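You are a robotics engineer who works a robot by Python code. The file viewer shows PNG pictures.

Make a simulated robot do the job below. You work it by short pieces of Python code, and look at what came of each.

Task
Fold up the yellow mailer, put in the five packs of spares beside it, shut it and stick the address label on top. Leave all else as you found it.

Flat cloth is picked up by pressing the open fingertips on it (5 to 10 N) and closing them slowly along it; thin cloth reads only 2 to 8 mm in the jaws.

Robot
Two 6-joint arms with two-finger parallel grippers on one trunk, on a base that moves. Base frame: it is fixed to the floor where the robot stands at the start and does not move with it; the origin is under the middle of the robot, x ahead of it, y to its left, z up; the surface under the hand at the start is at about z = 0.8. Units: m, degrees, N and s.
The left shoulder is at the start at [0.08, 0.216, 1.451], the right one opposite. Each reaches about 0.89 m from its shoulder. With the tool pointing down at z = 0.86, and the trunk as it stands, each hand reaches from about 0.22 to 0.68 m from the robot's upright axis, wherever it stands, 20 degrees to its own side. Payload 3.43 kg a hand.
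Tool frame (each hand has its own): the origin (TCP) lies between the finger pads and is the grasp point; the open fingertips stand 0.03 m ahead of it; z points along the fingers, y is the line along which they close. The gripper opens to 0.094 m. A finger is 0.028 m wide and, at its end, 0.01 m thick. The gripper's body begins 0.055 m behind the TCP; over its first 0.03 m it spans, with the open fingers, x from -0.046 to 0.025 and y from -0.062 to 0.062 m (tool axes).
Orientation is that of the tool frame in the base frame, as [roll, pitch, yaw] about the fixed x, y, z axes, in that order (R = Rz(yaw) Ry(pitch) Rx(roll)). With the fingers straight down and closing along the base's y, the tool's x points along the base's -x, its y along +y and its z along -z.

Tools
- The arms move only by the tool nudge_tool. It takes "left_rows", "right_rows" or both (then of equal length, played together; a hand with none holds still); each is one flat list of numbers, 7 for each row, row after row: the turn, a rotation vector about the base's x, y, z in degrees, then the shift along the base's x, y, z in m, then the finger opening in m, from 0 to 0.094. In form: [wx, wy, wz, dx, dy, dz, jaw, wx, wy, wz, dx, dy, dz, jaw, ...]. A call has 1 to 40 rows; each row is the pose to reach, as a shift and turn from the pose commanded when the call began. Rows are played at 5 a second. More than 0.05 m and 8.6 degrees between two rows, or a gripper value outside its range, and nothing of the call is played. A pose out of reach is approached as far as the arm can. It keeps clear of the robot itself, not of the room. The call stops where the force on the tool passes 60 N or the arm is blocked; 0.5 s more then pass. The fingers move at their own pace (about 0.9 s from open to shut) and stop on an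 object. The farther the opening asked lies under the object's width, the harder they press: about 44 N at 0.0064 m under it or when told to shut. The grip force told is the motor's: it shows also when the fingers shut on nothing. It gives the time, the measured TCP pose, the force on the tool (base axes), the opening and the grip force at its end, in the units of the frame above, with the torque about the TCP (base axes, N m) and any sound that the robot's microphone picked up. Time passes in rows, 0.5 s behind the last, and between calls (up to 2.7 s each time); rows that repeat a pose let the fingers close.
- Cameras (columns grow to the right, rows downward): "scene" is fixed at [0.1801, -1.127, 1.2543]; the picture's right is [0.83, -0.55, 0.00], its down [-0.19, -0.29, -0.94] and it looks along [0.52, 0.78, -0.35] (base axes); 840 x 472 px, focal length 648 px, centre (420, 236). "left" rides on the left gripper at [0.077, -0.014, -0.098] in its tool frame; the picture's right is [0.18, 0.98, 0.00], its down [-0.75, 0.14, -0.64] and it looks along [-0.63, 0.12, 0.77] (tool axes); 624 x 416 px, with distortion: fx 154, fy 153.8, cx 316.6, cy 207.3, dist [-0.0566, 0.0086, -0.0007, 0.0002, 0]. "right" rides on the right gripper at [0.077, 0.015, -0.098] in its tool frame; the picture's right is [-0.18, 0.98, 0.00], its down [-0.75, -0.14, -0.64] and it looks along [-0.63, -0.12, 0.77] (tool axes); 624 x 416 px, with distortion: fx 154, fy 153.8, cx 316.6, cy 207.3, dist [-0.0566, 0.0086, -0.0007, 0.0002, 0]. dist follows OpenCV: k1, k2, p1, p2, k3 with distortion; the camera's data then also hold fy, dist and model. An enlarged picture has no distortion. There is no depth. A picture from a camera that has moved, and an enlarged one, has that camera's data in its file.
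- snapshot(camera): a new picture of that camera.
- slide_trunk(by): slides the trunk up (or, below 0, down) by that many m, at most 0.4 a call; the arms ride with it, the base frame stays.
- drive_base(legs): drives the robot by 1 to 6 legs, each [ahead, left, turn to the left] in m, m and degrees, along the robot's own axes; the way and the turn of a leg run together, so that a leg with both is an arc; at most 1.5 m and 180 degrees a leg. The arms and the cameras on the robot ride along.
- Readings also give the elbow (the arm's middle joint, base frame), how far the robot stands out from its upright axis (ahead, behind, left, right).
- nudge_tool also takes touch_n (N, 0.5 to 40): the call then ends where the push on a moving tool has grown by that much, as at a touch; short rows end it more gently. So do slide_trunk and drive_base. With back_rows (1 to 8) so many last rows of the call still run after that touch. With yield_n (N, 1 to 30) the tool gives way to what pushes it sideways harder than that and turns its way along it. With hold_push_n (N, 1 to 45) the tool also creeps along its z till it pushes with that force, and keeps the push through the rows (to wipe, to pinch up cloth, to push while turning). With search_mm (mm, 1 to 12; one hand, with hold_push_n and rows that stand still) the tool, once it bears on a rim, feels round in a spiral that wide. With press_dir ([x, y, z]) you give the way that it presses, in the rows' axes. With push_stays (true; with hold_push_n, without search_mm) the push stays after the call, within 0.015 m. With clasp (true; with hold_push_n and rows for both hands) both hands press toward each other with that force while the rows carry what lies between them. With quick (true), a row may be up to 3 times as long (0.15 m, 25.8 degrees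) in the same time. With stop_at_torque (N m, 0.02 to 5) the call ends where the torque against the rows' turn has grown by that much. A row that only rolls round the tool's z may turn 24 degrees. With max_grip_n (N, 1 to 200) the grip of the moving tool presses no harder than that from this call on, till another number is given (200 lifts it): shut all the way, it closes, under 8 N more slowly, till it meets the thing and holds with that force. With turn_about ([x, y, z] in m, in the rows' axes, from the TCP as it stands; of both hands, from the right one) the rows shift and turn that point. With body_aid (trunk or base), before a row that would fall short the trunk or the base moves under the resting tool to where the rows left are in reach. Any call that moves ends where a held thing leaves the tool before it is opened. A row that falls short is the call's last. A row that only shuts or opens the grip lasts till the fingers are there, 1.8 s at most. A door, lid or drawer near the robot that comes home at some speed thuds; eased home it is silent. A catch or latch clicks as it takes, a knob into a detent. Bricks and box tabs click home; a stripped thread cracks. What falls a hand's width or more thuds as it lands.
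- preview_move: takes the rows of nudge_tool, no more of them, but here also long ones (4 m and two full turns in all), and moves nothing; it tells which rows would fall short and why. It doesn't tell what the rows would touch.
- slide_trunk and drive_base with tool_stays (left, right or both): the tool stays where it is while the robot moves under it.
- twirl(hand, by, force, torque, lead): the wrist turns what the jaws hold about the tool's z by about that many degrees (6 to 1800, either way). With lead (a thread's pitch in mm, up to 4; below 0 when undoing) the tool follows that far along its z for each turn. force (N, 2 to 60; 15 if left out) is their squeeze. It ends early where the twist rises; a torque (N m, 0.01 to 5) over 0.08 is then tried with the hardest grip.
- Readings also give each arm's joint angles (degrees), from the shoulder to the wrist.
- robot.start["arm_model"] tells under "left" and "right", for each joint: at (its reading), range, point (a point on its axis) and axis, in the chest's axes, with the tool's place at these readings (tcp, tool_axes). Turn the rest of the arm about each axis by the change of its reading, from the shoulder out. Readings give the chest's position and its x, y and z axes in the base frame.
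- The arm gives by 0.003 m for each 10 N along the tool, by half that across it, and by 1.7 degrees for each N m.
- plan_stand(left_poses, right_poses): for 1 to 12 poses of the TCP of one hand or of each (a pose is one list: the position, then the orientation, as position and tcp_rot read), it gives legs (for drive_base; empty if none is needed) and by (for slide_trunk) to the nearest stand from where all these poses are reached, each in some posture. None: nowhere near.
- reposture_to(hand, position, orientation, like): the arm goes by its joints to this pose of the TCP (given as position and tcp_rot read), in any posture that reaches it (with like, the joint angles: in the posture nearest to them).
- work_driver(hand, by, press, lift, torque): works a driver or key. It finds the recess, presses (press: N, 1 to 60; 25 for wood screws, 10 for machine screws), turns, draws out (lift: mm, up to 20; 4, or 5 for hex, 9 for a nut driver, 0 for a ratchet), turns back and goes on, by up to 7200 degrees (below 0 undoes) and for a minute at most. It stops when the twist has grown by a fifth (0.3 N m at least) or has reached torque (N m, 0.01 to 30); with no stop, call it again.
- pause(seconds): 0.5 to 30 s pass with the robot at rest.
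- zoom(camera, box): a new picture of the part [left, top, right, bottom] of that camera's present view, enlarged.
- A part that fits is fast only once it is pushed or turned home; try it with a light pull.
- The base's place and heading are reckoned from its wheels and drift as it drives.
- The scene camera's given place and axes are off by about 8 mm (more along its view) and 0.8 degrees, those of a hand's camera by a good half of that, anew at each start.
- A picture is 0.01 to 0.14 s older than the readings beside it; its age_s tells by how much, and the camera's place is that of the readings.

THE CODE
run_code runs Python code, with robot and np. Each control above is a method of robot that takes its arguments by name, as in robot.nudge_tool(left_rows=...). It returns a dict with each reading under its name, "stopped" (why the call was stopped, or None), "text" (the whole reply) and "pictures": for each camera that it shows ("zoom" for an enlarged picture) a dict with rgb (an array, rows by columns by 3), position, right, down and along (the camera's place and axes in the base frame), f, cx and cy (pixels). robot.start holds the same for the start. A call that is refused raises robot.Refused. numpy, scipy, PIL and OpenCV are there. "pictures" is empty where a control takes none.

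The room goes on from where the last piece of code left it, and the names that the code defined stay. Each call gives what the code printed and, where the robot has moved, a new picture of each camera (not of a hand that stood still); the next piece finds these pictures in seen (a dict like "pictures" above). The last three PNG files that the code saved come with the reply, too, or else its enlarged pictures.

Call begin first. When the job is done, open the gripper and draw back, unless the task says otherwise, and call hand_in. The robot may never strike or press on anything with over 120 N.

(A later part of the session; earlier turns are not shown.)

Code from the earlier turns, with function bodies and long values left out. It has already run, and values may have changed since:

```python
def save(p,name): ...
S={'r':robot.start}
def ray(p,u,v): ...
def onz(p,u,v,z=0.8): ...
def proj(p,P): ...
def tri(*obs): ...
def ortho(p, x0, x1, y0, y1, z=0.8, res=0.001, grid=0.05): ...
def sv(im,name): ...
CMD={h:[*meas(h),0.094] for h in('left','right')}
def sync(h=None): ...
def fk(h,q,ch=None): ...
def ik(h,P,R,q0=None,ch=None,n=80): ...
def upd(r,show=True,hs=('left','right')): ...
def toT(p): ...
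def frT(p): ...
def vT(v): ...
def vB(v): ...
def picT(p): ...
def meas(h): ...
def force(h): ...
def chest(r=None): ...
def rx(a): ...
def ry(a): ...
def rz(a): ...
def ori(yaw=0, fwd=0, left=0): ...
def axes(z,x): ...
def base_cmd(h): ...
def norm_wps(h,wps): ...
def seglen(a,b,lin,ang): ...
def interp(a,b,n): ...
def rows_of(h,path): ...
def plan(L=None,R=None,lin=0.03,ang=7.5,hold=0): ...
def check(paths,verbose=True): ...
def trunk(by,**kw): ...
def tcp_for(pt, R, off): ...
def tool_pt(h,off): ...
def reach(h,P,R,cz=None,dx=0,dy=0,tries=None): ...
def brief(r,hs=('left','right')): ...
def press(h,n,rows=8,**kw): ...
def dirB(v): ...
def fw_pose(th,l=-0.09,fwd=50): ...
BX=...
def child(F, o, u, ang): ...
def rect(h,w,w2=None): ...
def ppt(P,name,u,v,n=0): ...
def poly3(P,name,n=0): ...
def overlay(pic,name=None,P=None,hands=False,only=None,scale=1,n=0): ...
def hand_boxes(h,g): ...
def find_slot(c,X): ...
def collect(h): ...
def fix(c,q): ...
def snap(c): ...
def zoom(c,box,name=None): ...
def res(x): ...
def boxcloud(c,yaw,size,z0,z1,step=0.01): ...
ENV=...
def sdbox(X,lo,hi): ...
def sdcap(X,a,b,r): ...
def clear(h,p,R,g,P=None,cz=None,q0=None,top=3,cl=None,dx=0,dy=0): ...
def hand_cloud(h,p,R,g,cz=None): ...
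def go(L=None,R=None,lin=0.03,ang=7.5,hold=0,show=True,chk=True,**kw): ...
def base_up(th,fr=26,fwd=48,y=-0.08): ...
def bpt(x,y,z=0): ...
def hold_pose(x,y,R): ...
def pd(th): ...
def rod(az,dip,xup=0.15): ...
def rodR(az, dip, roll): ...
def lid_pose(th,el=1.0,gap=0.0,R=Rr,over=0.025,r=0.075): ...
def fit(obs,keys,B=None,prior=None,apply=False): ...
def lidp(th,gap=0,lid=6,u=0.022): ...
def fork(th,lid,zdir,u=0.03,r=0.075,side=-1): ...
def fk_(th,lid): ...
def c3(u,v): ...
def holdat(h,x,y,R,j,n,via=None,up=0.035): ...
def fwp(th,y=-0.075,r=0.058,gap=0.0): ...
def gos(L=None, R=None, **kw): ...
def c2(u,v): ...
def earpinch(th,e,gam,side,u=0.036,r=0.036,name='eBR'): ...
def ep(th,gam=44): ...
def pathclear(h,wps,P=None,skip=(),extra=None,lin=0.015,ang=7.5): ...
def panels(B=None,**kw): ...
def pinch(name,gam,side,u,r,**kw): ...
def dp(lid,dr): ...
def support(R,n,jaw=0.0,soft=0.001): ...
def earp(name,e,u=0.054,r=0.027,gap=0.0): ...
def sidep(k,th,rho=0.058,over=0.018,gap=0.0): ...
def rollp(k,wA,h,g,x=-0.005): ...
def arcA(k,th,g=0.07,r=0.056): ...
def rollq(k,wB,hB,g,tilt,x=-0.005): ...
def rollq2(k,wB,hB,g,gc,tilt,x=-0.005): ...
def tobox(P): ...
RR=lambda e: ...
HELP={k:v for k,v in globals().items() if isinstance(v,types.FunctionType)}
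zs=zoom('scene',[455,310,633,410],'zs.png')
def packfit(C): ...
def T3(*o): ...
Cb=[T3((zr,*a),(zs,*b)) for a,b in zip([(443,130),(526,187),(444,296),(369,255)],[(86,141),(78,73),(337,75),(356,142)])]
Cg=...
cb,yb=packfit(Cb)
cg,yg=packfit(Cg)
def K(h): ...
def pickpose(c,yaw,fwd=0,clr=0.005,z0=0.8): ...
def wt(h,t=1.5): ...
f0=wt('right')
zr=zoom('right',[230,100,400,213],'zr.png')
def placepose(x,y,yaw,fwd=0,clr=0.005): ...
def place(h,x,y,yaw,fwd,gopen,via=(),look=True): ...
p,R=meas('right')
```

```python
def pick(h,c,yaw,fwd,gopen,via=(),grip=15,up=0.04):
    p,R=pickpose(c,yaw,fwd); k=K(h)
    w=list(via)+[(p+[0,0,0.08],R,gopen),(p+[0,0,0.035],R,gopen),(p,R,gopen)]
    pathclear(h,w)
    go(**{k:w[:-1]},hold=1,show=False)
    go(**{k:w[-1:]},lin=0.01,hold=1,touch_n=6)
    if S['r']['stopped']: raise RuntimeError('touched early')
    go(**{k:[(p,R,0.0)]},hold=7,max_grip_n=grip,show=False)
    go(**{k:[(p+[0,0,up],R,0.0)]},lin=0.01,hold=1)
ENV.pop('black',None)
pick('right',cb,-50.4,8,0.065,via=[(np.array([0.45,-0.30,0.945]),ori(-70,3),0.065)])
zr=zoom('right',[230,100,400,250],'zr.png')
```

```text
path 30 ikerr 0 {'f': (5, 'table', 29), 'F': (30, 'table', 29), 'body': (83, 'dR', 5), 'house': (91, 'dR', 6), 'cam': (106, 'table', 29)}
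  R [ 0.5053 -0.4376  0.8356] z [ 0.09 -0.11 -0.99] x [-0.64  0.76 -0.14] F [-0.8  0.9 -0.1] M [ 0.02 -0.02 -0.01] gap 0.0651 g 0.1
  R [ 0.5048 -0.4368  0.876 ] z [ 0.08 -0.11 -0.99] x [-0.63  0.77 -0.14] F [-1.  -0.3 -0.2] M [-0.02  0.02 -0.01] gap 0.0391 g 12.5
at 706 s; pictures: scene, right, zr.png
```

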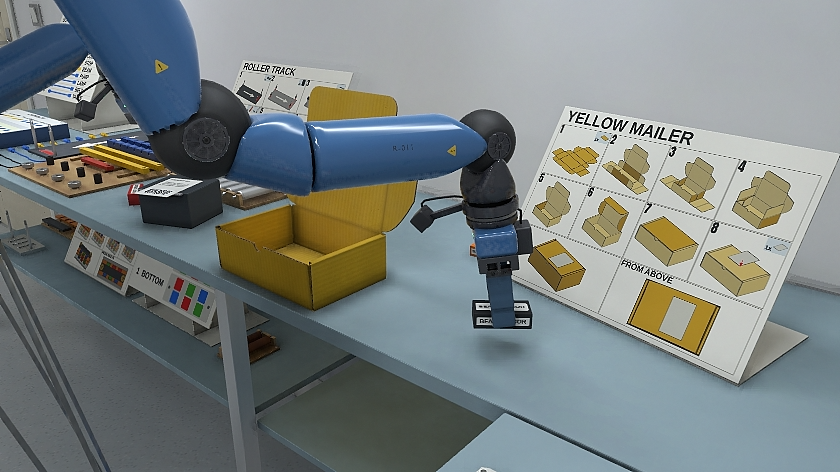

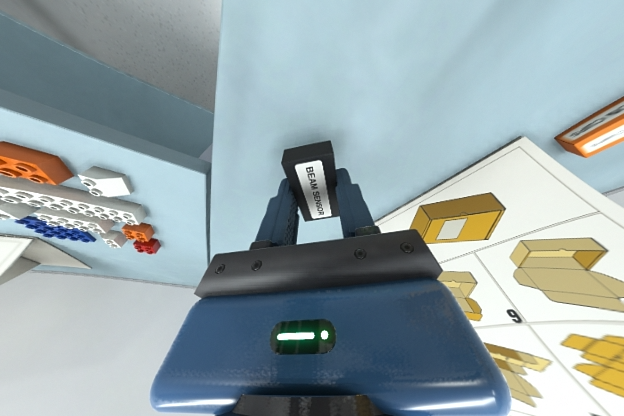

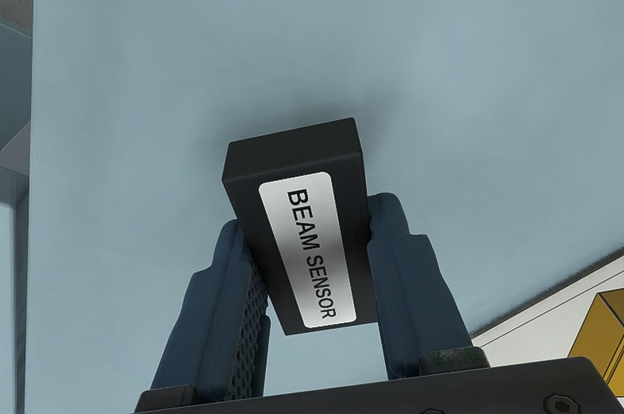

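```python
p,R=meas('right')
place('right',0.033,-0.064,0,8,0.047,via=[(np.array([0.48,-0.40,0.945]),R,0.0),(np.array([0.47,-0.22,0.945]),ori(0,8),0.0)])
pr=snap('right'); overlay(pr,'pr_o.png',scale=2)
zs=zoom('scene',[450,222,530,267],'zs.png')
```

```text
path 34 ikerr 0.0002 {'F': (11, 'iR', 32), 'f': (15, 'iR', 33), 'bbox': (16, 'lid', 33), 'body': (24, 'iR', 33), 'house': (85, 'dR', 13)}
  R [ 0.5157 -0.1144  0.8503] z [ 0.14  0.   -0.99] x [-0.99  0.01 -0.14] F [-0.3 -0.1 -0.4] M [-0.03  0.02 -0.02] gap 0.0391 g 13.3
  R [ 0.5164 -0.1151  0.84  ] z [ 0.14  0.   -0.99] x [-0.99  0.01 -0.14] F [ 0.1 -1.3 -0.5] M [ 0.03 -0.03  0.01] gap 0.0391 g 13.3
  STOPPED stopped in row 8 (right hand): the force on the tool changed by as much as was asked; the commanded pose now l
  R [ 0.5139 -0.1157  0.8414] z [ 0.13 -0.01 -0.99] x [-0.99  0.01 -0.13] F [0.2 0.7 0.2] M [-0.02  0.03 -0.01] gap 0.0476 g 0.1
  R [ 0.513  -0.1144  0.9449] z [ 0.14 -0.   -0.99] x [-0.99  0.01 -0.14] F [-0.2 -0.5  0.3] M [ 0.    0.04 -0.03] gap 0.0476 g 0.1
at 719 s; pictures: scene, right, pr_o.png, zs.png
```

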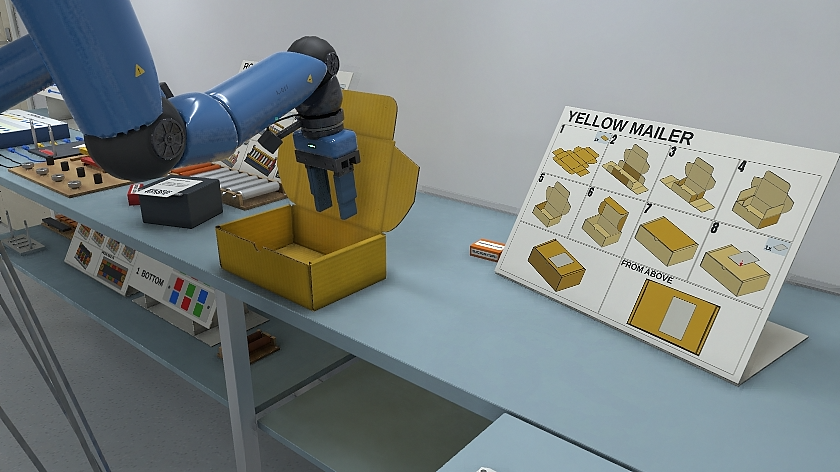

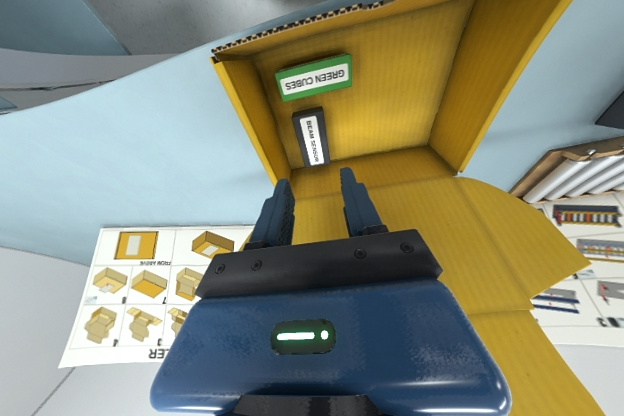

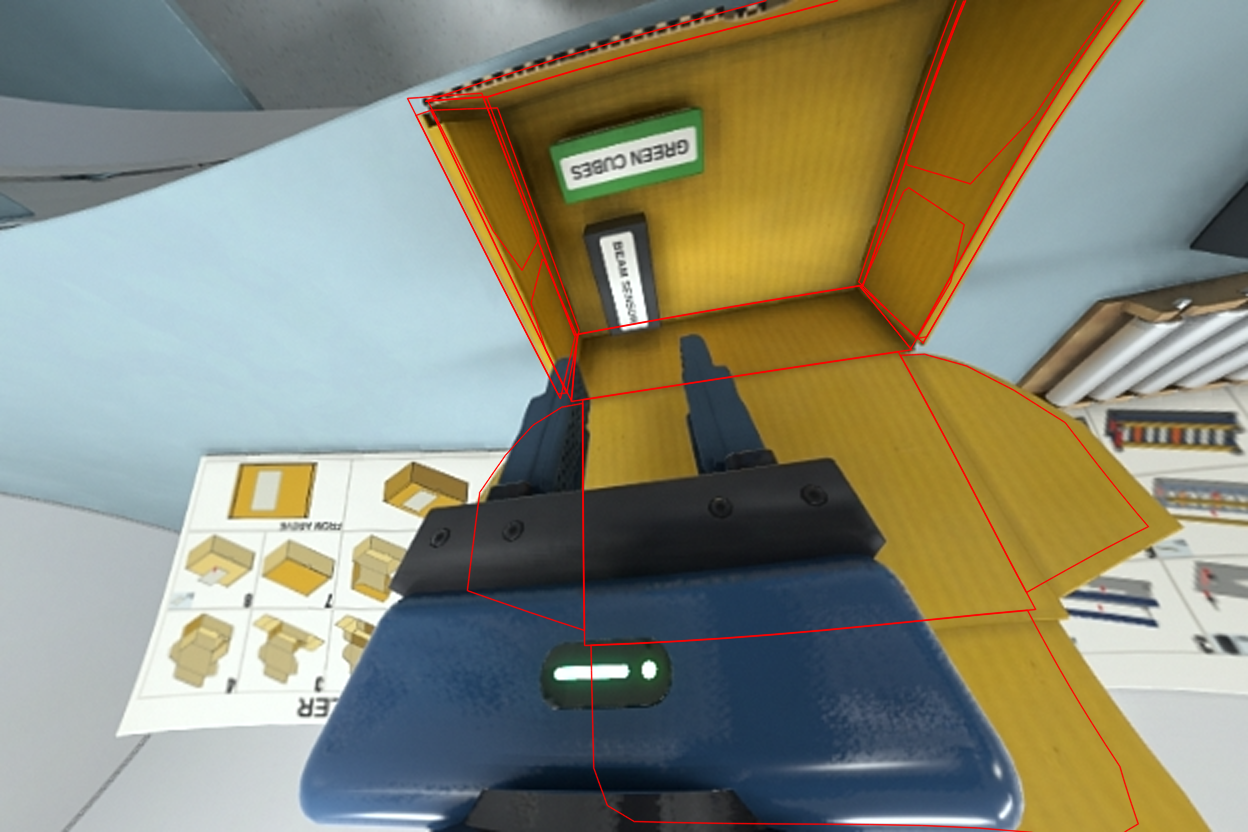

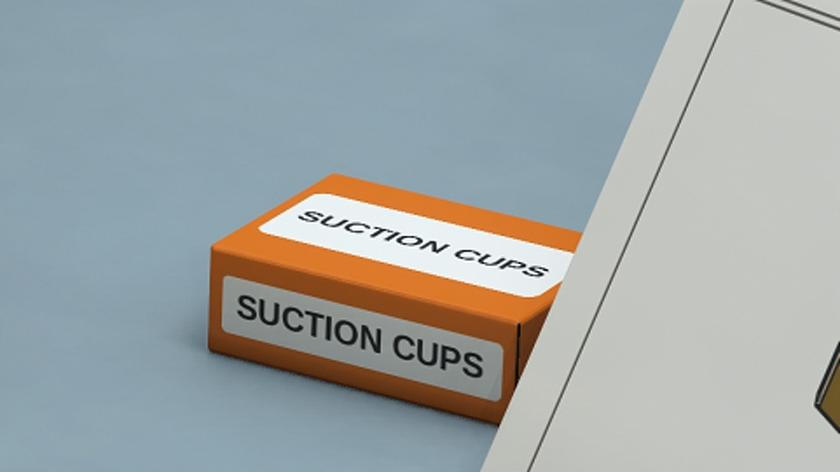

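```python
print({k:(np.round(v.min(0),3),np.round(v.max(0),3)) for k,v in ENV.items()})
C=[onz(zs,*a,z=0.8213) for a in[(211,247),(334,173),(520,320)]]; print(np.round(C,4), np.round(onz(zs,210,350,z=0.8),4))
go(R=[(np.array([0.45,-0.20,0.96]),ori(0,8),0.047),(np.array([0.40,-0.33,0.96]),ori(0,8),0.047)],hold=1)
pr=snap('right'); save(pr,'r.png'); zb=zoom('right',[130,0,490,150],'zb.png')
```

```text
{'disp': (array([0.435, 0.275, 0.8  ]), array([0.583, 0.431, 0.879])), 'rollers': (array([0.612, 0.29 , 0.8  ]), array([0.748, 0.62 , 0.835])), 'board': (array([ 0.614, -0.739,  0.803]), array([ 0.845, -0.299,  1.063])), 'board2': (array([0.781, 0.264, 0.803]), array([0.927, 0.684, 1.067])), 'orange': (array([ 0.732, -0.292,  0.8  ]), array([ 0.782, -0.212,  0.83 ])), 'label': (array([0.42 , 0.292, 0.874]), array([0.564, 0.412, 0.881]))}
[[ 0.7301 -0.2232  0.8213]
 [ 0.7716 -0.2191  0.8213]
 [ 0.7366 -0.2814  0.8213]] [ 0.735 -0.22   0.8  ]
  R [ 0.3998 -0.3304  0.9609] z [ 0.14  0.   -0.99] x [-0.99 -0.01 -0.14] F [-0.3 -0.4  0. ] M [ 0.01 -0.03 -0.01] gap 0.0476 g 0.1
at 722 s; pictures: scene, right, r.png, zb.png
```

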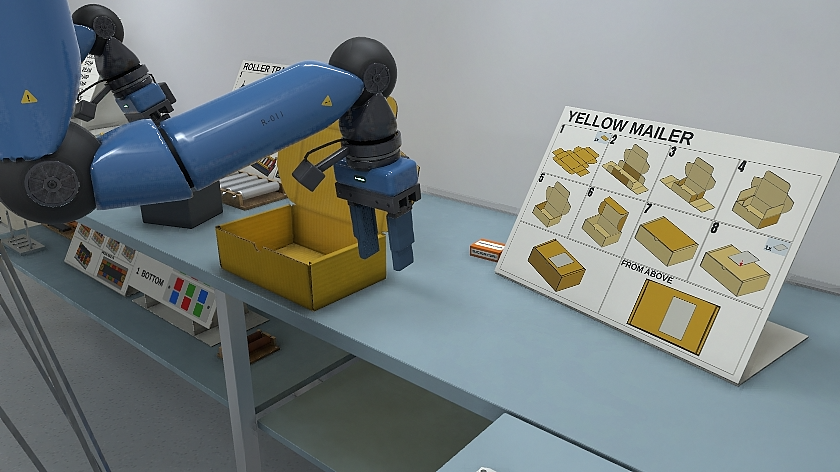

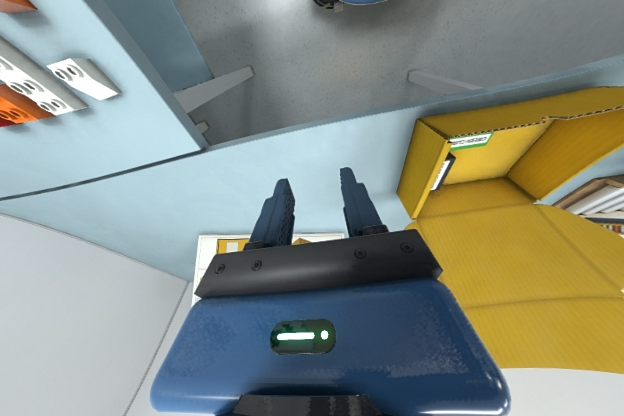

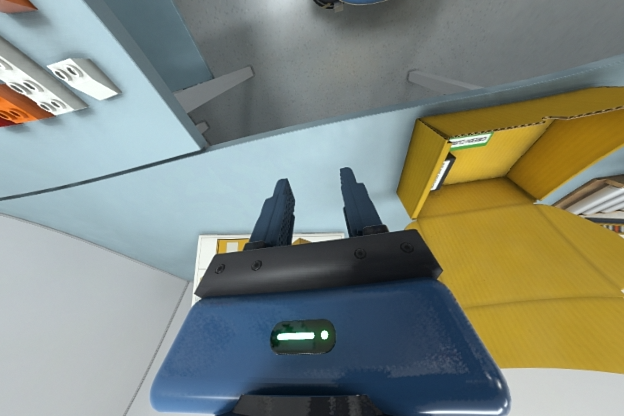

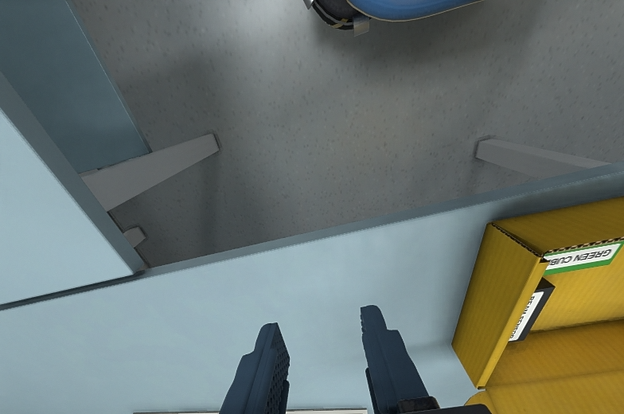

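```python
for nm,px,z in[('leg r',(213,135),0),('leg r',(219,150),0),('leg l',(480,140),0),('leg l',(475,155),0),('wheel',(345,28),0.05),('wheel',(365,33),0.05),('base',(400,21),0.15),('shelf',(150,152),0.3)]:
    X=onz(zb,*px,z=z); print(nm,np.round(X,3),'dist',round(np.linalg.norm(X[:2]-[0.0733,-0.2801]),3))
_chest=chest
class Stand:
    def __init__(s,a,l,hd,cz): s.v=(a,l,hd,cz)
    def __enter__(s):
        global chest
        a,l,hd,cz=s.v; chest=lambda r=None:(np.array([a-0.005*np.cos(np.radians(hd)),l-0.005*np.sin(np.radians(hd)),cz]),rz(hd).as_matrix())
    def __exit__(s,*a):
        global chest
        chest=_chest
ENVo=ENV.pop('orange'); 
co=np.array([0.755,-0.249])
for a,l,hd,cz in[(0.073,-0.28,0,1.2),(0.073,-0.28,30,1.35),(0.073,-0.28,40,1.37),(0.11,-0.28,30,1.38),(0.13,-0.28,25,1.38),(0.15,-0.28,15,1.38),(0.18,-0.28,0,1.35)]:
    with Stand(a,l,hd,cz):
        for tl in(5,12):
            p,R=pickpose(co+[0,0.005],-84,tl)
            print((a,l,hd,cz),tl,clear('right',p,R,0.06,top=6))
```

```text
leg r [ 0.327 -0.632  0.   ] dist 0.434
leg r [ 0.363 -0.632  0.   ] dist 0.455
leg l [0.494 0.193 0.   ] dist 0.633
leg l [0.53  0.187 0.   ] dist 0.653
wheel [ 0.213 -0.213  0.05 ] dist 0.155
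wheel [ 0.229 -0.166  0.05 ] dist 0.193
base [ 0.235 -0.106  0.15 ] dist 0.237
shelf [ 0.321 -0.695  0.3  ] dist 0.483
(0.073, -0.28, 0, 1.2) 5 (np.float64(0.0001), [-24, 66, 0, 21, -5, -89, 108], {'f': (5, 'table'), 'bbox': (11, 'board'), 'body': (24, 'board'), 'fore': (30, 'dR'), 'F': (30, 'table'), 'house': (37, 'board')})
(0.073, -0.28, 0, 1.2) 12 (np.float64(0.008), [-26, 72, 0, 9, -11, -85, 112], {'f': (5, 'table'), 'fore': (16, 'dR'), 'bbox': (24, 'board'), 'F': (29, 'table'), 'body': (35, 'board'), 'elb': (35, 'dR')})
(0.073, -0.28, 30, 1.35) 5 (np.float64(0.0), [8, 33, 0, 59, -5, -93, 106], {'f': (5, 'table'), 'bbox': (11, 'board'), 'fore': (19, 'dR'), 'body': (24, 'board'), 'F': (30, 'table'), 'elb': (31, 'dR')})
(0.073, -0.28, 30, 1.35) 12 (np.float64(0.0), [5, 35, 0, 55, -11, -94, 108], {'f': (5, 'table'), 'fore': (6, 'dR'), 'elb': (19, 'dR'), 'bbox': (24, 'board'), 'F': (29, 'table'), 'body': (35, 'board')})
(0.073, -0.28, 40, 1.37) 5 (np.float64(0.0), [20, 27, 0, 66, -5, -94, 103], {'f': (5, 'table'), 'bbox': (11, 'board'), 'fore': (12, 'dR'), 'body': (24, 'board'), 'elb': (24, 'dR'), 'F': (30, 'table')})
(0.073, -0.28, 40, 1.37) 12 (np.float64(0.0), [17, 28, 0, 63, -12, -95, 106], {'fore': (0, 'dR'), 'f': (5, 'table'), 'elb': (13, 'dR'), 'bbox': (24, 'board'), 'F': (29, 'table'), 'body': (35, 'board')})
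(0.11, -0.28, 30, 1.38) 5 (np.float64(0.0), [6, 27, 0, 64, -5, -92, 107], {'f': (5, 'table'), 'bbox': (11, 'board'), 'fore': (24, 'dR'), 'body': (24, 'board'), 'F': (30, 'table'), 'elb': (37, 'dR')})
(0.11, -0.28, 30, 1.38) 12 (np.float64(0.0), [4, 28, 0, 61, -11, -93, 110], {'f': (5, 'table'), 'fore': (11, 'dR'), 'elb': (24, 'dR'), 'bbox': (24, 'board'), 'F': (29, 'table'), 'body': (35, 'board')})
(0.13, -0.28, 25, 1.38) 5 (np.float64(0.0), [0, 27, 0, 64, -5, -93, 109], {'f': (5, 'table'), 'bbox': (11, 'board'), 'body': (24, 'board'), 'fore': (28, 'dR'), 'F': (30, 'table'), 'house': (37, 'board')})
(0.13, -0.28, 25, 1.38) 12 (np.float64(0.0001), [-3, 29, 0, 61, -11, -94, 112], {'f': (5, 'table'), 'fore': (15, 'dR'), 'bbox': (24, 'board'), 'elb': (28, 'dR'), 'F': (29, 'table'), 'body': (35, 'board')})
(0.15, -0.28, 15, 1.38) 5 (np.float64(0.0001), [-12, 31, 0, 57, -5, -90, 111], {'f': (5, 'table'), 'bbox': (11, 'board'), 'body': (24, 'board'), 'F': (30, 'table'), 'fore': (36, 'dR'), 'house': (37, 'board')})
(0.15, -0.28, 15, 1.38) 12 (np.float64(0.0), [-15, 33, 0, 52, -11, -91, 114], {'f': (5, 'table'), 'fore': (24, 'dR'), 'bbox': (24, 'board'), 'F': (29, 'table'), 'body': (35, 'board'), 'elb': (38, 'dR')})
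(0.18, -0.28, 0, 1.35) 5 (np.float64(0.0), [-29, 38, 0, 51, -5, -90, 113], {'f': (5, 'table'), 'bbox': (11, 'board'), 'body': (24, 'board'), 'F': (30, 'table'), 'house': (37, 'board'), 'fore': (38, 'dR')})
(0.18, -0.28, 0, 1.35) 12 (np.float64(0.0001), [-31, 41, 0, 45, -11, -91, 115], {'f': (5, 'table'), 'bbox': (24, 'board'), 'fore': (27, 'dR'), 'F': (29, 'table'), 'body': (35, 'board'), 'elb': (41, 'dR')})
at 722 s; pictures: none, as the robot has not moved
```

```python
po,Ro=pickpose(co+[0,0.008],-84,9)
wo=[(np.array([0.50,-0.33,0.95]),ori(0,12),0.06),(np.array([0.62,-0.32,0.95]),ori(0,12),0.06),(np.array([0.725,-0.285,0.95]),ori(0,8),0.06),(np.array([0.735,-0.275,0.95]),rz(-45)*ori(0,8),0.06),(po+[0,0,0.10],Ro,0.06),(po+[0,0,0.035],Ro,0.06),(po,Ro,0.06)]
with Stand(0.165,-0.28,0,1.36):
    CMD['right'][0]=wo[0][0]; CMD['right'][1]=wo[0][1]; S['keep_right']=True
    pathclear('right',wo)
    S['keep_right']=False
    for w in wo: print(clear('right',*w,top=4))
sync()
```

```text
path 38 ikerr 0.0047 {'f': (5, 'table', 37), 'bbox': (22, 'board', 37), 'F': (29, 'board', 17), 'body': (33, 'board', 37), 'cam': (34, 'tuck', 21)}
(np.float64(0.0047), [-37, -7, 0, 132, -8, -115, 33], {'body': (79, 'dR'), 'F': (82, 'dR'), 'f': (84, 'dR'), 'house': (97, 'dR')})
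(np.float64(0.0), [-27, 9, 0, 114, -6, -112, 25], {'body': (43, 'dR'), 'F': (48, 'dR'), 'house': (54, 'dR'), 'f': (61, 'dR')})
(np.float64(0.0), [-25, 27, 0, 87, -3, -107, 24], {'f': (16, 'board'), 'F': (29, 'board'), 'cam': (39, 'dR'), 'body': (41, 'board')})
(np.float64(0.0), [-27, 32, 0, 79, -8, -109, 69], {'f': (33, 'board'), 'cam': (39, 'tuck'), 'bbox': (42, 'board'), 'body': (47, 'board')})
(np.float64(0.0), [-30, 42, 0, 59, -9, -105, 112], {'bbox': (48, 'board'), 'body': (50, 'board'), 'f': (56, 'board'), 'fore': (62, 'tuck')})
(np.float64(0.0001), [-30, 42, 0, 47, -8, -93, 113], {'bbox': (28, 'board'), 'body': (39, 'board'), 'f': (40, 'table'), 'F': (49, 'board')})
(np.float64(0.0), [-30, 45, 0, 36, -8, -84, 115], {'f': (5, 'table'), 'bbox': (22, 'board'), 'F': (30, 'table'), 'body': (33, 'board')})
at 722 s; pictures: none, as the robot has not moved
```

```python
go(L=[(np.array([0.36,0.18,1.10]),ori(-10,42,-8),0.045)],R=[(np.array([0.40,-0.35,1.06]),ori(0,35),0.06)],hold=1)
def drive(legs,**kw):
    r=robot.drive_base(legs=legs,**kw); upd(r); sync(); b=r['robot x, y, heading']; print('  base T',np.round(toT([b[0],b[1],0])[:2],3),'hd',round(b[2]-16,1),'chest',np.round(chest()[0],3)); return r
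drive([[0.09,0,0]])
trunk(1.36-chest()[0][2])
pr=snap('right'); overlay(pr,'pr_o.png',scale=2)
```

```text
IK left worst 0.0282 row 4 / 5 [ -5. -30.   0. 147.   2. -77.  -1.] maxstep 7
Traceback (most recent call last):
  File "code142", line 1, in <module>
    go(L=[(np.array([0.36,0.18,1.10]),ori(-10,42,-8),0.045)],R=[(np.array([0.40,-0.35,1.06]),ori(0,35),0.06)],hold=1)
    ~~^^^^^^^^^^^^^^^^^^^^^^^^^^^^^^^^^^^^^^^^^^^^^^^^^^^^^^^^^^^^^^^^^^^^^^^^^^^^^^^^^^^^^^^^^^^^^^^^^^^^^^^^^^^^^^^
  File "code33", line 5, in go
    if chk and not check(paths,False): raise RuntimeError('ik check failed')
                                       ^^^^^^^^^^^^^^^^^^^^^^^^^^^^^^^^^^^^^
RuntimeError: ik check failed
at 722 s; pictures: none, as the robot has not moved
```

```python
def drive(legs,**kw):
    r=robot.drive_base(legs=legs,**kw); upd(r); sync(); b=r['robot x, y, heading']; print('  base T',np.round(toT([b[0],b[1],0])[:2],3),'hd',round(b[2]-16,1),'chest',np.round(chest()[0],3)); return r
go(L=[(np.array([0.42,0.26,1.11]),rz(35)*ori(0,35),0.045)],R=[(np.array([0.42,-0.35,1.06]),ori(0,33),0.06)],hold=1)
drive([[0.09,0,0]])
trunk(1.36-chest()[0][2])
pr=snap('right'); overlay(pr,'pr_o.png',scale=2)
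```

```text
L [0.4212 0.2587 1.1098] z [ 0.47  0.33 -0.82] x [-0.67 -0.47 -0.58] F [-0.2 -0.2  0.6] M [-0.02 -0.02  0.01] gap 0.0452 g 0.0
  R [ 0.4196 -0.3501  1.0582] z [ 0.55 -0.01 -0.84] x [-0.84  0.01 -0.55] F [-0.   0.3 -0.5] M [-0.03 -0.02  0.  ] gap 0.0605 g 0.1
  L [0.5117 0.2594 1.1083] z [ 0.47  0.33 -0.82] x [-0.67 -0.47 -0.58] F [-1.3  0.8 -0.1] M [-0.03  0.02 -0.03] gap 0.0452 g 0.1
  R [ 0.5105 -0.3505  1.0591] z [ 0.55 -0.01 -0.84] x [-0.84  0.   -0.55] F [ 0.8  0.1 -0.4] M [ 0.03  0.02 -0.03] gap 0.0605 g 0.1
  base T [0.087 0.002] hd -0.2 chest [ 0.09  -0.001  1.457]
  L [0.5119 0.2592 1.0135] z [ 0.47  0.33 -0.82] x [-0.67 -0.47 -0.58] F [-0.3 -0.1 -0.1] M [ 0.02  0.01 -0.03] gap 0.0452 g 0.0
  R [ 0.5104 -0.3505  0.9624] z [ 0.55 -0.01 -0.84] x [-0.84  0.   -0.55] F [0.2 0.6 0.5] M [-0.01  0.   -0.02] gap 0.0605 g 0.0
  travel [-0.692, 0.148] chest [ 0.089  -0.0008  1.3607]
at 728 s; pictures: scene, right, left, pr_o.png
```

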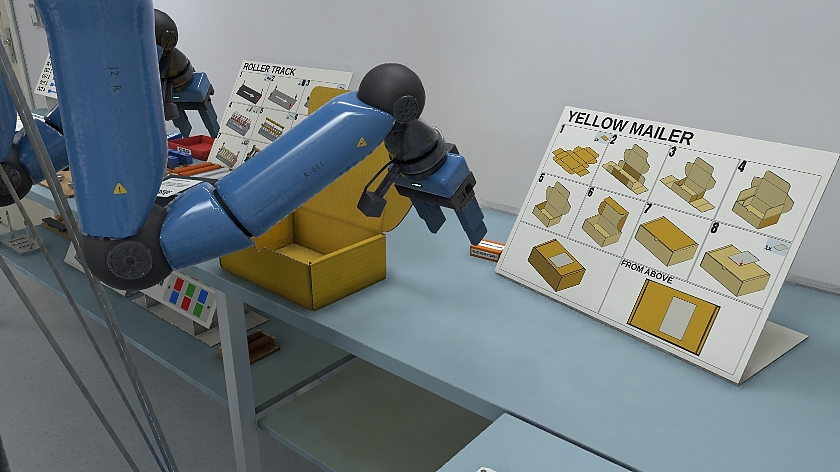

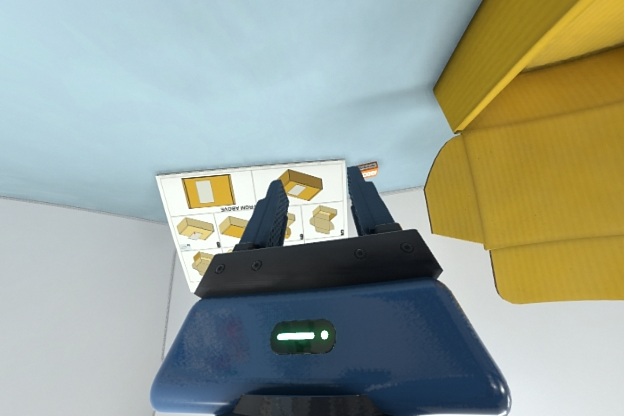

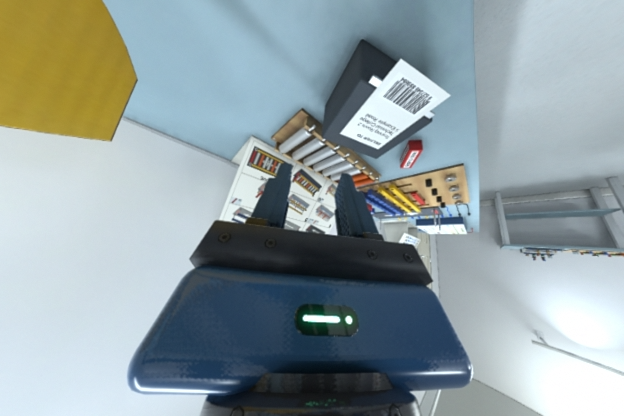

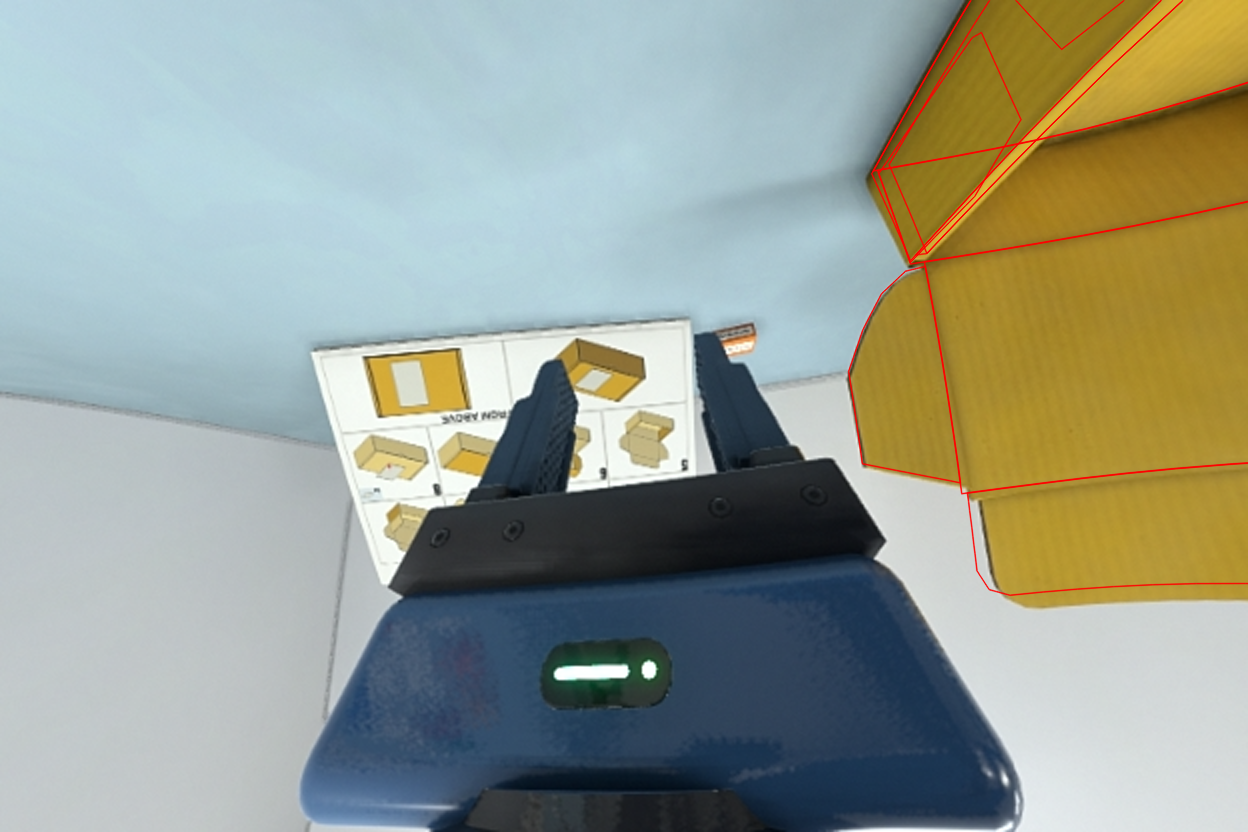

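```python
for a,l,hd,cz in[(0.087,0,0,1.36),(0.087,0,0,1.32),(0.087,-0.06,0,1.36),(0.10,-0.1,0,1.36),(0.13,-0.1,0,1.38),(0.10,-0.1,10,1.38),(0.12,-0.05,0,1.38)]:
    with Stand(a,l,hd,cz):
        print((a,l,hd,cz),clear('right',po,Ro,0.06,top=5))
        print('      ',clear('right',*wo[2],top=4),clear('right',*wo[4],top=4))
```

```text
(0.087, 0, 0, 1.36) (np.float64(0.0), [-1, 45, 0, 35, -9, -79, 87], {'fore': (-5, 'tuck'), 'f': (5, 'table'), 'bbox': (22, 'board'), 'F': (30, 'table'), 'elb': (31, 'dR')})
       (np.float64(0.0), [7, 33, 0, 77, 1, -103, -7], {'f': (16, 'board'), 'F': (29, 'board'), 'cam': (39, 'dR'), 'body': (41, 'board')}) (np.float64(0.0), [-1, 42, 0, 59, -9, -100, 83], {'fore': (12, 'tuck'), 'elb': (38, 'tuck'), 'bbox': (48, 'board'), 'body': (50, 'board')})
(0.087, 0, 0, 1.32) (np.float64(0.0), [-1, 43, 0, 47, -9, -89, 85], {'fore': (-14, 'dR'), 'f': (5, 'table'), 'elb': (7, 'dR'), 'bbox': (22, 'board'), 'F': (30, 'table')})
       (np.float64(0.0), [7, 35, 0, 81, 1, -109, -7], {'f': (16, 'board'), 'F': (29, 'board'), 'cam': (39, 'dR'), 'body': (41, 'board')}) (np.float64(0.0), [-1, 43, 0, 64, -9, -106, 82], {'fore': (4, 'tuck'), 'elb': (27, 'dR'), 'bbox': (48, 'board'), 'body': (50, 'board')})
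(0.087, -0.06, 0, 1.36) (np.float64(0.0001), [-7, 47, 0, 31, -9, -79, 93], {'f': (5, 'table'), 'fore': (8, 'tuck'), 'bbox': (22, 'board'), 'F': (30, 'table'), 'body': (33, 'board')})
       (np.float64(0.0), [1, 32, 0, 79, 0, -103, -1], {'f': (16, 'board'), 'F': (29, 'board'), 'cam': (39, 'dR'), 'body': (41, 'board')}) (np.float64(0.0001), [-7, 43, 0, 57, -9, -100, 89], {'fore': (24, 'tuck'), 'bbox': (48, 'board'), 'body': (50, 'board'), 'elb': (51, 'tuck')})
(0.1, -0.1, 0, 1.36) (np.float64(0.0001), [-11, 44, 0, 37, -9, -82, 96], {'f': (5, 'table'), 'fore': (16, 'dR'), 'bbox': (22, 'board'), 'F': (30, 'table'), 'elb': (31, 'dR')})
       (np.float64(0.0), [-3, 30, 0, 82, 0, -104, 3], {'f': (16, 'board'), 'F': (29, 'board'), 'cam': (39, 'dR'), 'body': (41, 'board')}) (np.float64(0.0), [-11, 42, 0, 60, -9, -102, 93], {'fore': (30, 'tuck'), 'bbox': (48, 'board'), 'body': (50, 'board'), 'elb': (51, 'dR')})
(0.13, -0.1, 0, 1.38) (np.float64(0.0001), [-11, 37, 0, 47, -9, -85, 96], {'f': (5, 'table'), 'fore': (10, 'dR'), 'bbox': (22, 'board'), 'elb': (23, 'dR'), 'F': (30, 'table')})
       (np.float64(0.0), [-4, 25, 0, 88, -1, -104, 3], {'f': (16, 'board'), 'F': (29, 'board'), 'cam': (39, 'dR'), 'body': (41, 'board')}) (np.float64(0.0), [-11, 35, 0, 67, -9, -103, 93], {'fore': (30, 'tuck'), 'elb': (46, 'dR'), 'bbox': (48, 'board'), 'body': (50, 'board')})
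(0.1, -0.1, 10, 1.38) (np.float64(0.0), [0, 34, 0, 51, -9, -86, 94], {'fore': (4, 'dR'), 'f': (5, 'table'), 'elb': (18, 'dR'), 'bbox': (22, 'board'), 'F': (30, 'table')})
       (np.float64(0.0), [8, 24, 0, 89, 0, -105, 2], {'f': (16, 'board'), 'F': (29, 'board'), 'cam': (39, 'dR'), 'body': (41, 'board')}) (np.float64(0.0), [0, 34, 0, 70, -9, -104, 92], {'fore': (26, 'tuck'), 'elb': (40, 'dR'), 'bbox': (48, 'board'), 'body': (50, 'board')})
(0.12, -0.05, 0, 1.38) (np.float64(0.0001), [-6, 37, 0, 46, -9, -83, 91], {'f': (5, 'table'), 'fore': (6, 'dR'), 'bbox': (22, 'board'), 'elb': (24, 'dR'), 'F': (30, 'table')})
       (np.float64(0.0), [2, 26, 0, 85, 0, -103, -2], {'f': (16, 'board'), 'F': (29, 'board'), 'cam': (39, 'dR'), 'body': (41, 'board')}) (np.float64(0.0), [-6, 36, 0, 67, -9, -102, 88], {'fore': (20, 'tuck'), 'elb': (45, 'dR'), 'bbox': (48, 'board'), 'body': (50, 'board')})
at 728 s; pictures: none, as the robot has not moved
```

```python
drive([[0,-0.13,0]],tool_stays='both')
trunk(1.375-chest()[0][2]) if abs(1.375-chest()[0][2])>0.008 else None
wo=[(np.array([0.62,-0.325,0.95]),ori(0,14),0.06),(np.array([0.715,-0.283,0.955]),ori(0,8),0.06),(np.array([0.735,-0.27,0.955]),rz(-45)*ori(0,8),0.06),(po+[0,0,0.10],Ro,0.06),(po+[0,0,0.035],Ro,0.06),(po,Ro,0.06)]
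pathclear('right',wo)
pr=snap('right'); overlay(pr,'pr_o.png',scale=2)
```

```text
L [0.5124 0.2585 1.0127] z [ 0.47  0.33 -0.82] x [-0.67 -0.47 -0.58] F [-0.8 -0.5  0. ] M [ 0.01 -0.01  0.01] gap 0.0452 g 0.2
  R [ 0.5109 -0.3504  0.962 ] z [ 0.55 -0.01 -0.84] x [-0.84  0.   -0.55] F [ 0.2 -0.5 -1.3] M [ 0.01 -0.01 -0.01] gap 0.0605 g 0.1
  base T [ 0.089 -0.131] hd -0.4 chest [ 0.088 -0.13   1.36 ]
  L [0.5116 0.2597 1.028 ] z [ 0.47  0.33 -0.82] x [-0.67 -0.47 -0.58] F [-0.5 -0.5 -0.1] M [ 0.03 -0.01  0.  ] gap 0.0452 g 0.1
  R [ 0.5097 -0.3502  0.9772] z [ 0.55 -0.01 -0.84] x [-0.84  0.   -0.55] F [-0.6 -0.4  0.4] M [-0.03  0.01  0.02] gap 0.0605 g 0.0
  travel [-0.707, 0.133] chest [ 0.0885 -0.1306  1.3754]
  path 35 ikerr 0.0036 {'f': (5, 'table', 34), 'bbox': (22, 'board', 34), 'fore': (24, 'tuck', 32), 'cam': (29, 'tuck', 18), 'F': (30, 'table', 34)}
at 732 s; pictures: scene, right, left, pr_o.png
```

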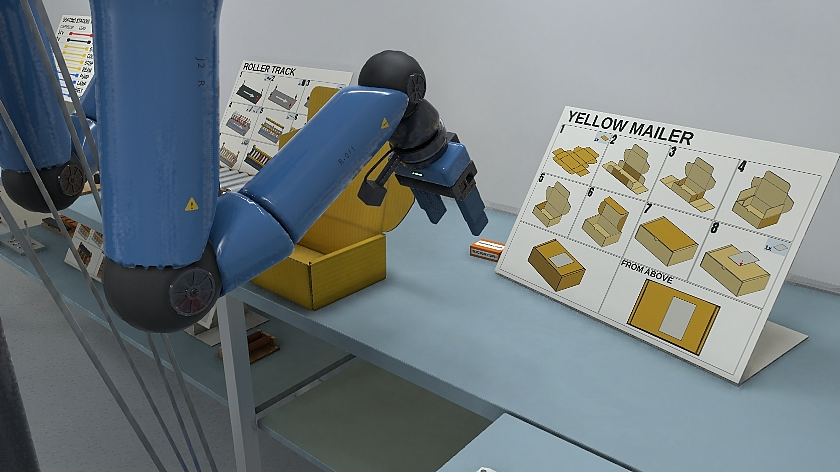

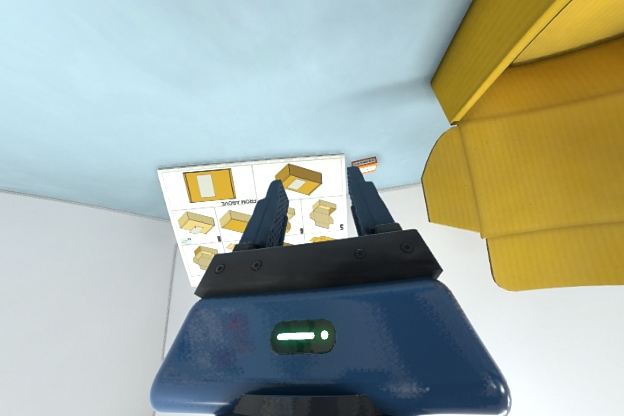

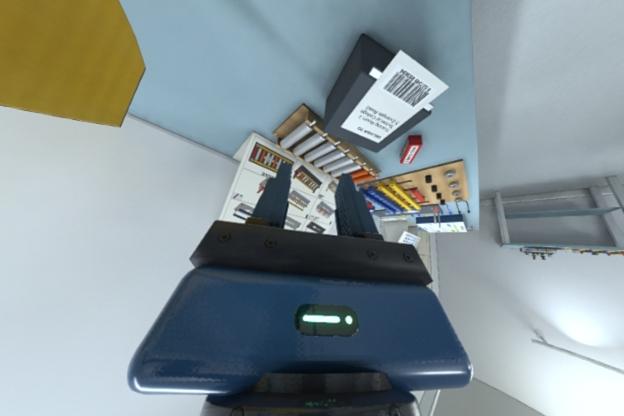

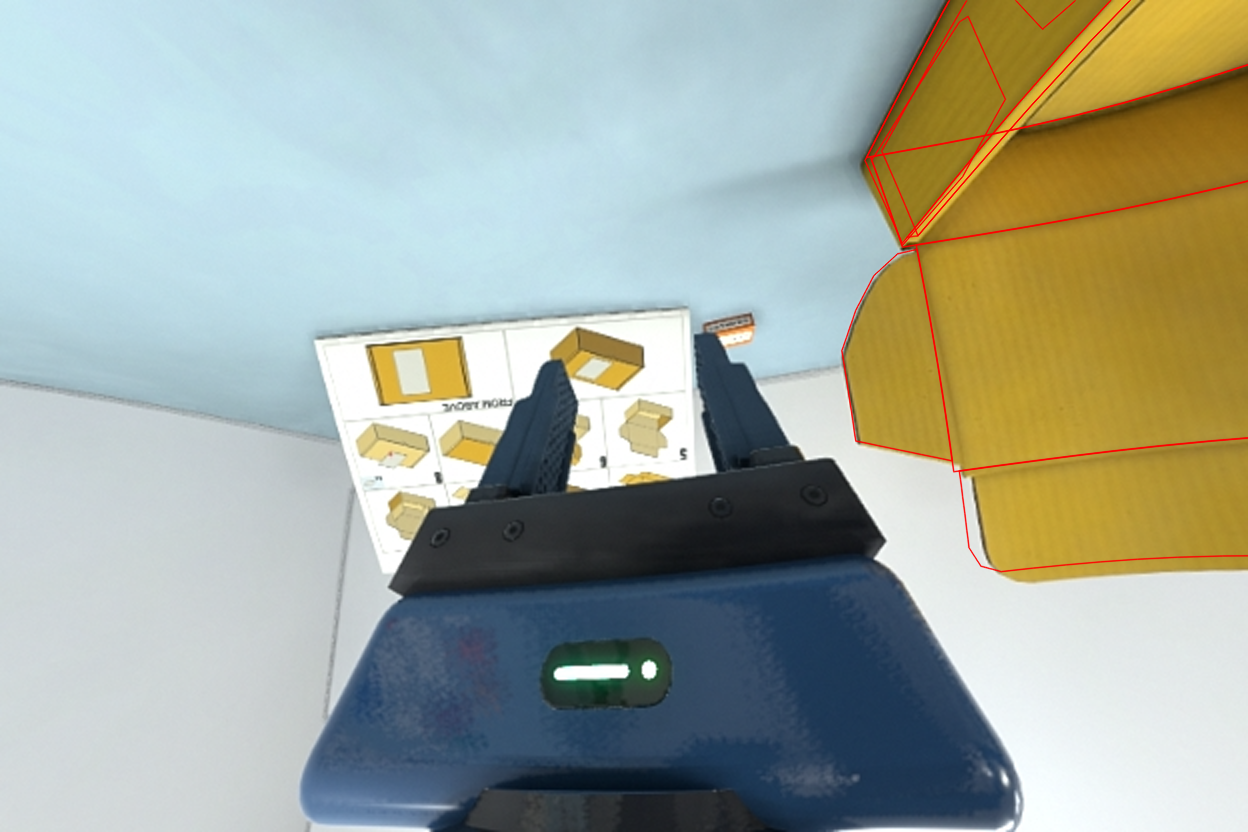

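```python
trunk(-0.018)
go(R=wo[:4],lin=0.02,hold=1)
zr=zoom('right',[230,100,400,250],'zr.png')
```

```text
L [0.512  0.2586 1.0089] z [ 0.47  0.33 -0.82] x [-0.67 -0.47 -0.58] F [ 1.1  1.2 -0.7] M [-0.03  0.03 -0.02] gap 0.0452 g 0.1
  R [ 0.5099 -0.3499  0.9605] z [ 0.55 -0.01 -0.84] x [-0.84  0.   -0.55] F [0.2 0.2 0.1] M [-0.03 -0.02  0.01] gap 0.0605 g 0.1
  travel [-0.689, 0.151] chest [ 0.0888 -0.1313  1.36  ]
  R [ 0.7552 -0.238   0.9368] z [ 0.01 -0.15 -0.99] x [-0.1   0.98 -0.15] F [ 0.   0.5 -0.6] M [-0.04  0.02 -0.01] gap 0.0605 g 0.1
at 739 s; pictures: scene, right, left, zr.png
```

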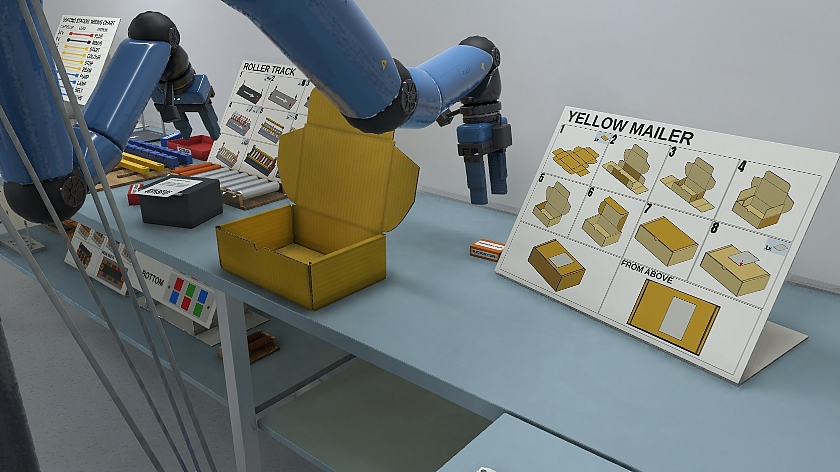

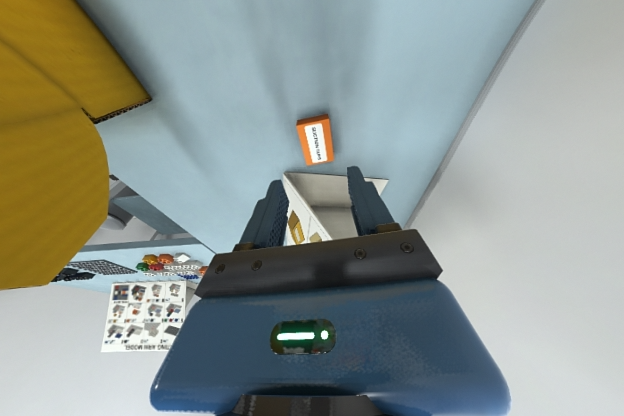

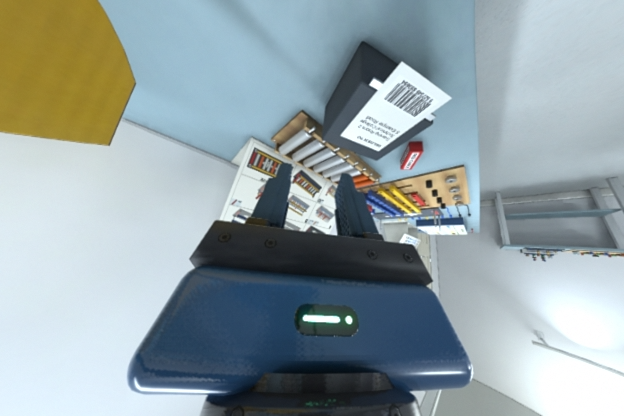

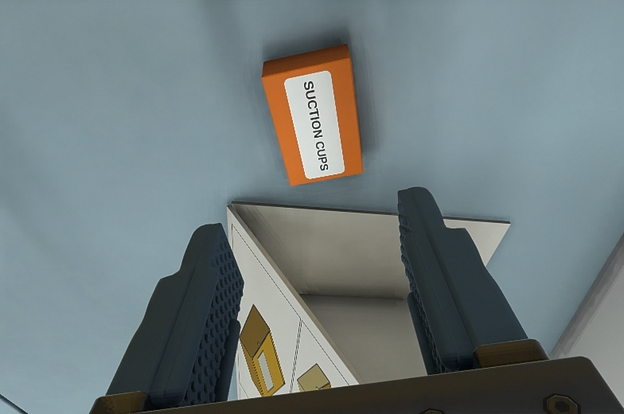

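```python
co2,yo2=packfit([onz(zr,*a,z=0.819) for a in [(262,77),(350,57),(362,174),(291,185)]])
print('board corner',np.round(onz(zr,229,204,z=0.802),3),np.round(onz(zr,510,222,z=0.802),3))
off=0.007
cpk=co2[:2]-off*np.array([np.cos(np.radians(yo2)),np.sin(np.radians(yo2))])
po,Ro=pickpose(cpk,yo2,9,clr=0.004)
pathclear('right',[(po+[0,0,0.035],Ro,0.06),(po,Ro,0.06)])
go(R=[(po+[0,0,0.035],Ro,0.06)],lin=0.015,hold=1,touch_n=5)
go(R=[(po,Ro,0.06)],lin=0.008,hold=1,touch_n=5)
assert not S['r']['stopped']
go(R=[(po,Ro,0.0)],hold=7,max_grip_n=15)
go(R=[(po+[0,0,0.04],Ro,0.0)],lin=0.01,hold=1)
```

```text
c [ 0.757  -0.2468  0.819 ] len 0.0604 wid 0.0411 yaw -84.8 -84.9
board corner [ 0.696 -0.299  0.802] [ 0.884 -0.335  0.802]
  path 8 ikerr 0.0001 {'f': (4, 'table', 7), 'fore': (22, 'tuck', 5), 'bbox': (22, 'board', 7), 'F': (29, 'table', 7), 'body': (36, 'board', 6)}
  R [ 0.7576 -0.2379  0.8704] z [ 0.02 -0.16 -0.99] x [-0.09  0.98 -0.16] F [ 0.1  0.4 -0.8] M [-0.01 -0.01 -0.01] gap 0.0605 g 0.1
  R [ 0.7539 -0.2355  0.8346] z [ 0.01 -0.16 -0.99] x [-0.09  0.98 -0.16] F [-0.3 -0.  -0.3] M [-0.01  0.01  0.03] gap 0.0605 g 0.1
  R [ 0.7589 -0.2369  0.8368] z [ 0.01 -0.15 -0.99] x [-0.08  0.99 -0.15] F [0.9 1.  0.3] M [-0.02 -0.02  0.02] gap 0.041 g 12.4
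  R [ 0.7539 -0.2363  0.8759] z [ 0.02 -0.16 -0.99] x [-0.08  0.98 -0.16] F [-0.2  0.1 -0.6] M [-0.01  0.    0.01] gap 0.041 g 12.1
at 747 s; pictures: scene, right
```

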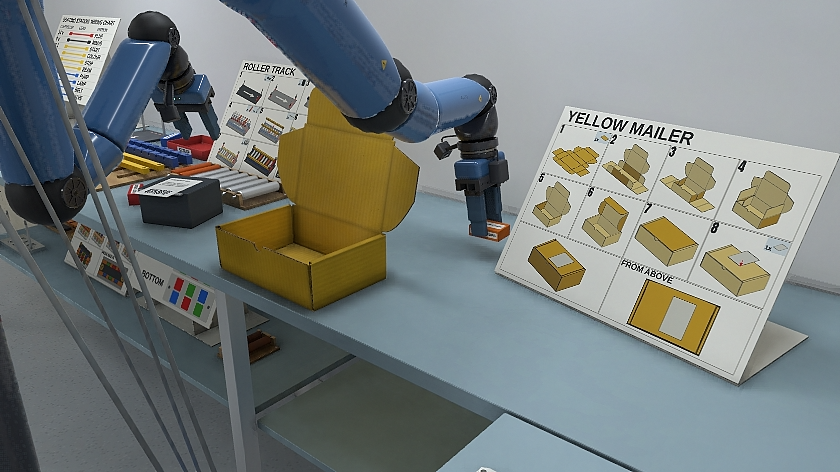

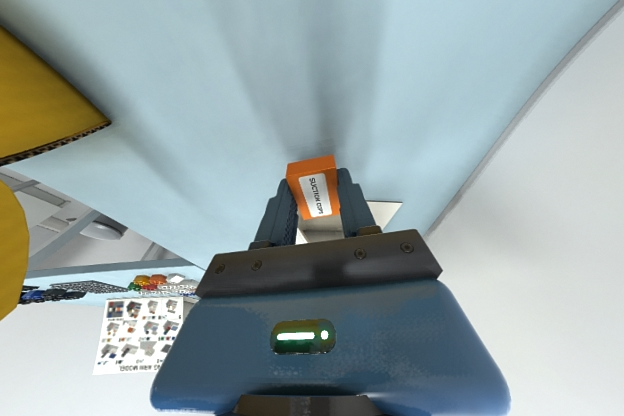

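```python
HELD={}
_hb=HELP['hand_boxes']
def hand_boxes(h,g): return _hb(h,g)+HELD.get(h,[])
HELD['right']=[('pack',(-0.038,-0.021,0.010),(0.03,0.021,0.042))]
wb=[(po+[0,0,0.125],Ro,0.0),(np.array([0.735,-0.26,0.97]),rz(-45)*ori(0,9),0.0),(np.array([0.705,-0.275,0.965]),ori(0,9),0.0),(np.array([0.65,-0.305,0.955]),ori(0,12),0.0),(np.array([0.53,-0.31,0.955]),ori(0,22),0.0)]
pathclear('right',[(a,b,0.041) for a,b,_ in wb])
S['keep_right']=False
go(R=wb,lin=0.02,hold=1)
```

```text
path 32 ikerr 0.0002 {'pack': (17, 'board', 11), 'cam': (19, 'tuck', 13), 'fore': (24, 'tuck', 0), 'body': (30, 'dR', 24), 'bbox': (33, 'board', 0)}
  R [ 0.5292 -0.3104  0.9547] z [ 0.38 -0.   -0.93] x [-0.93 -0.   -0.38] F [-0.4 -0.5  0.2] M [-0.   -0.01 -0.01] gap 0.041 g 12.7
at 753 s; pictures: scene, right
```

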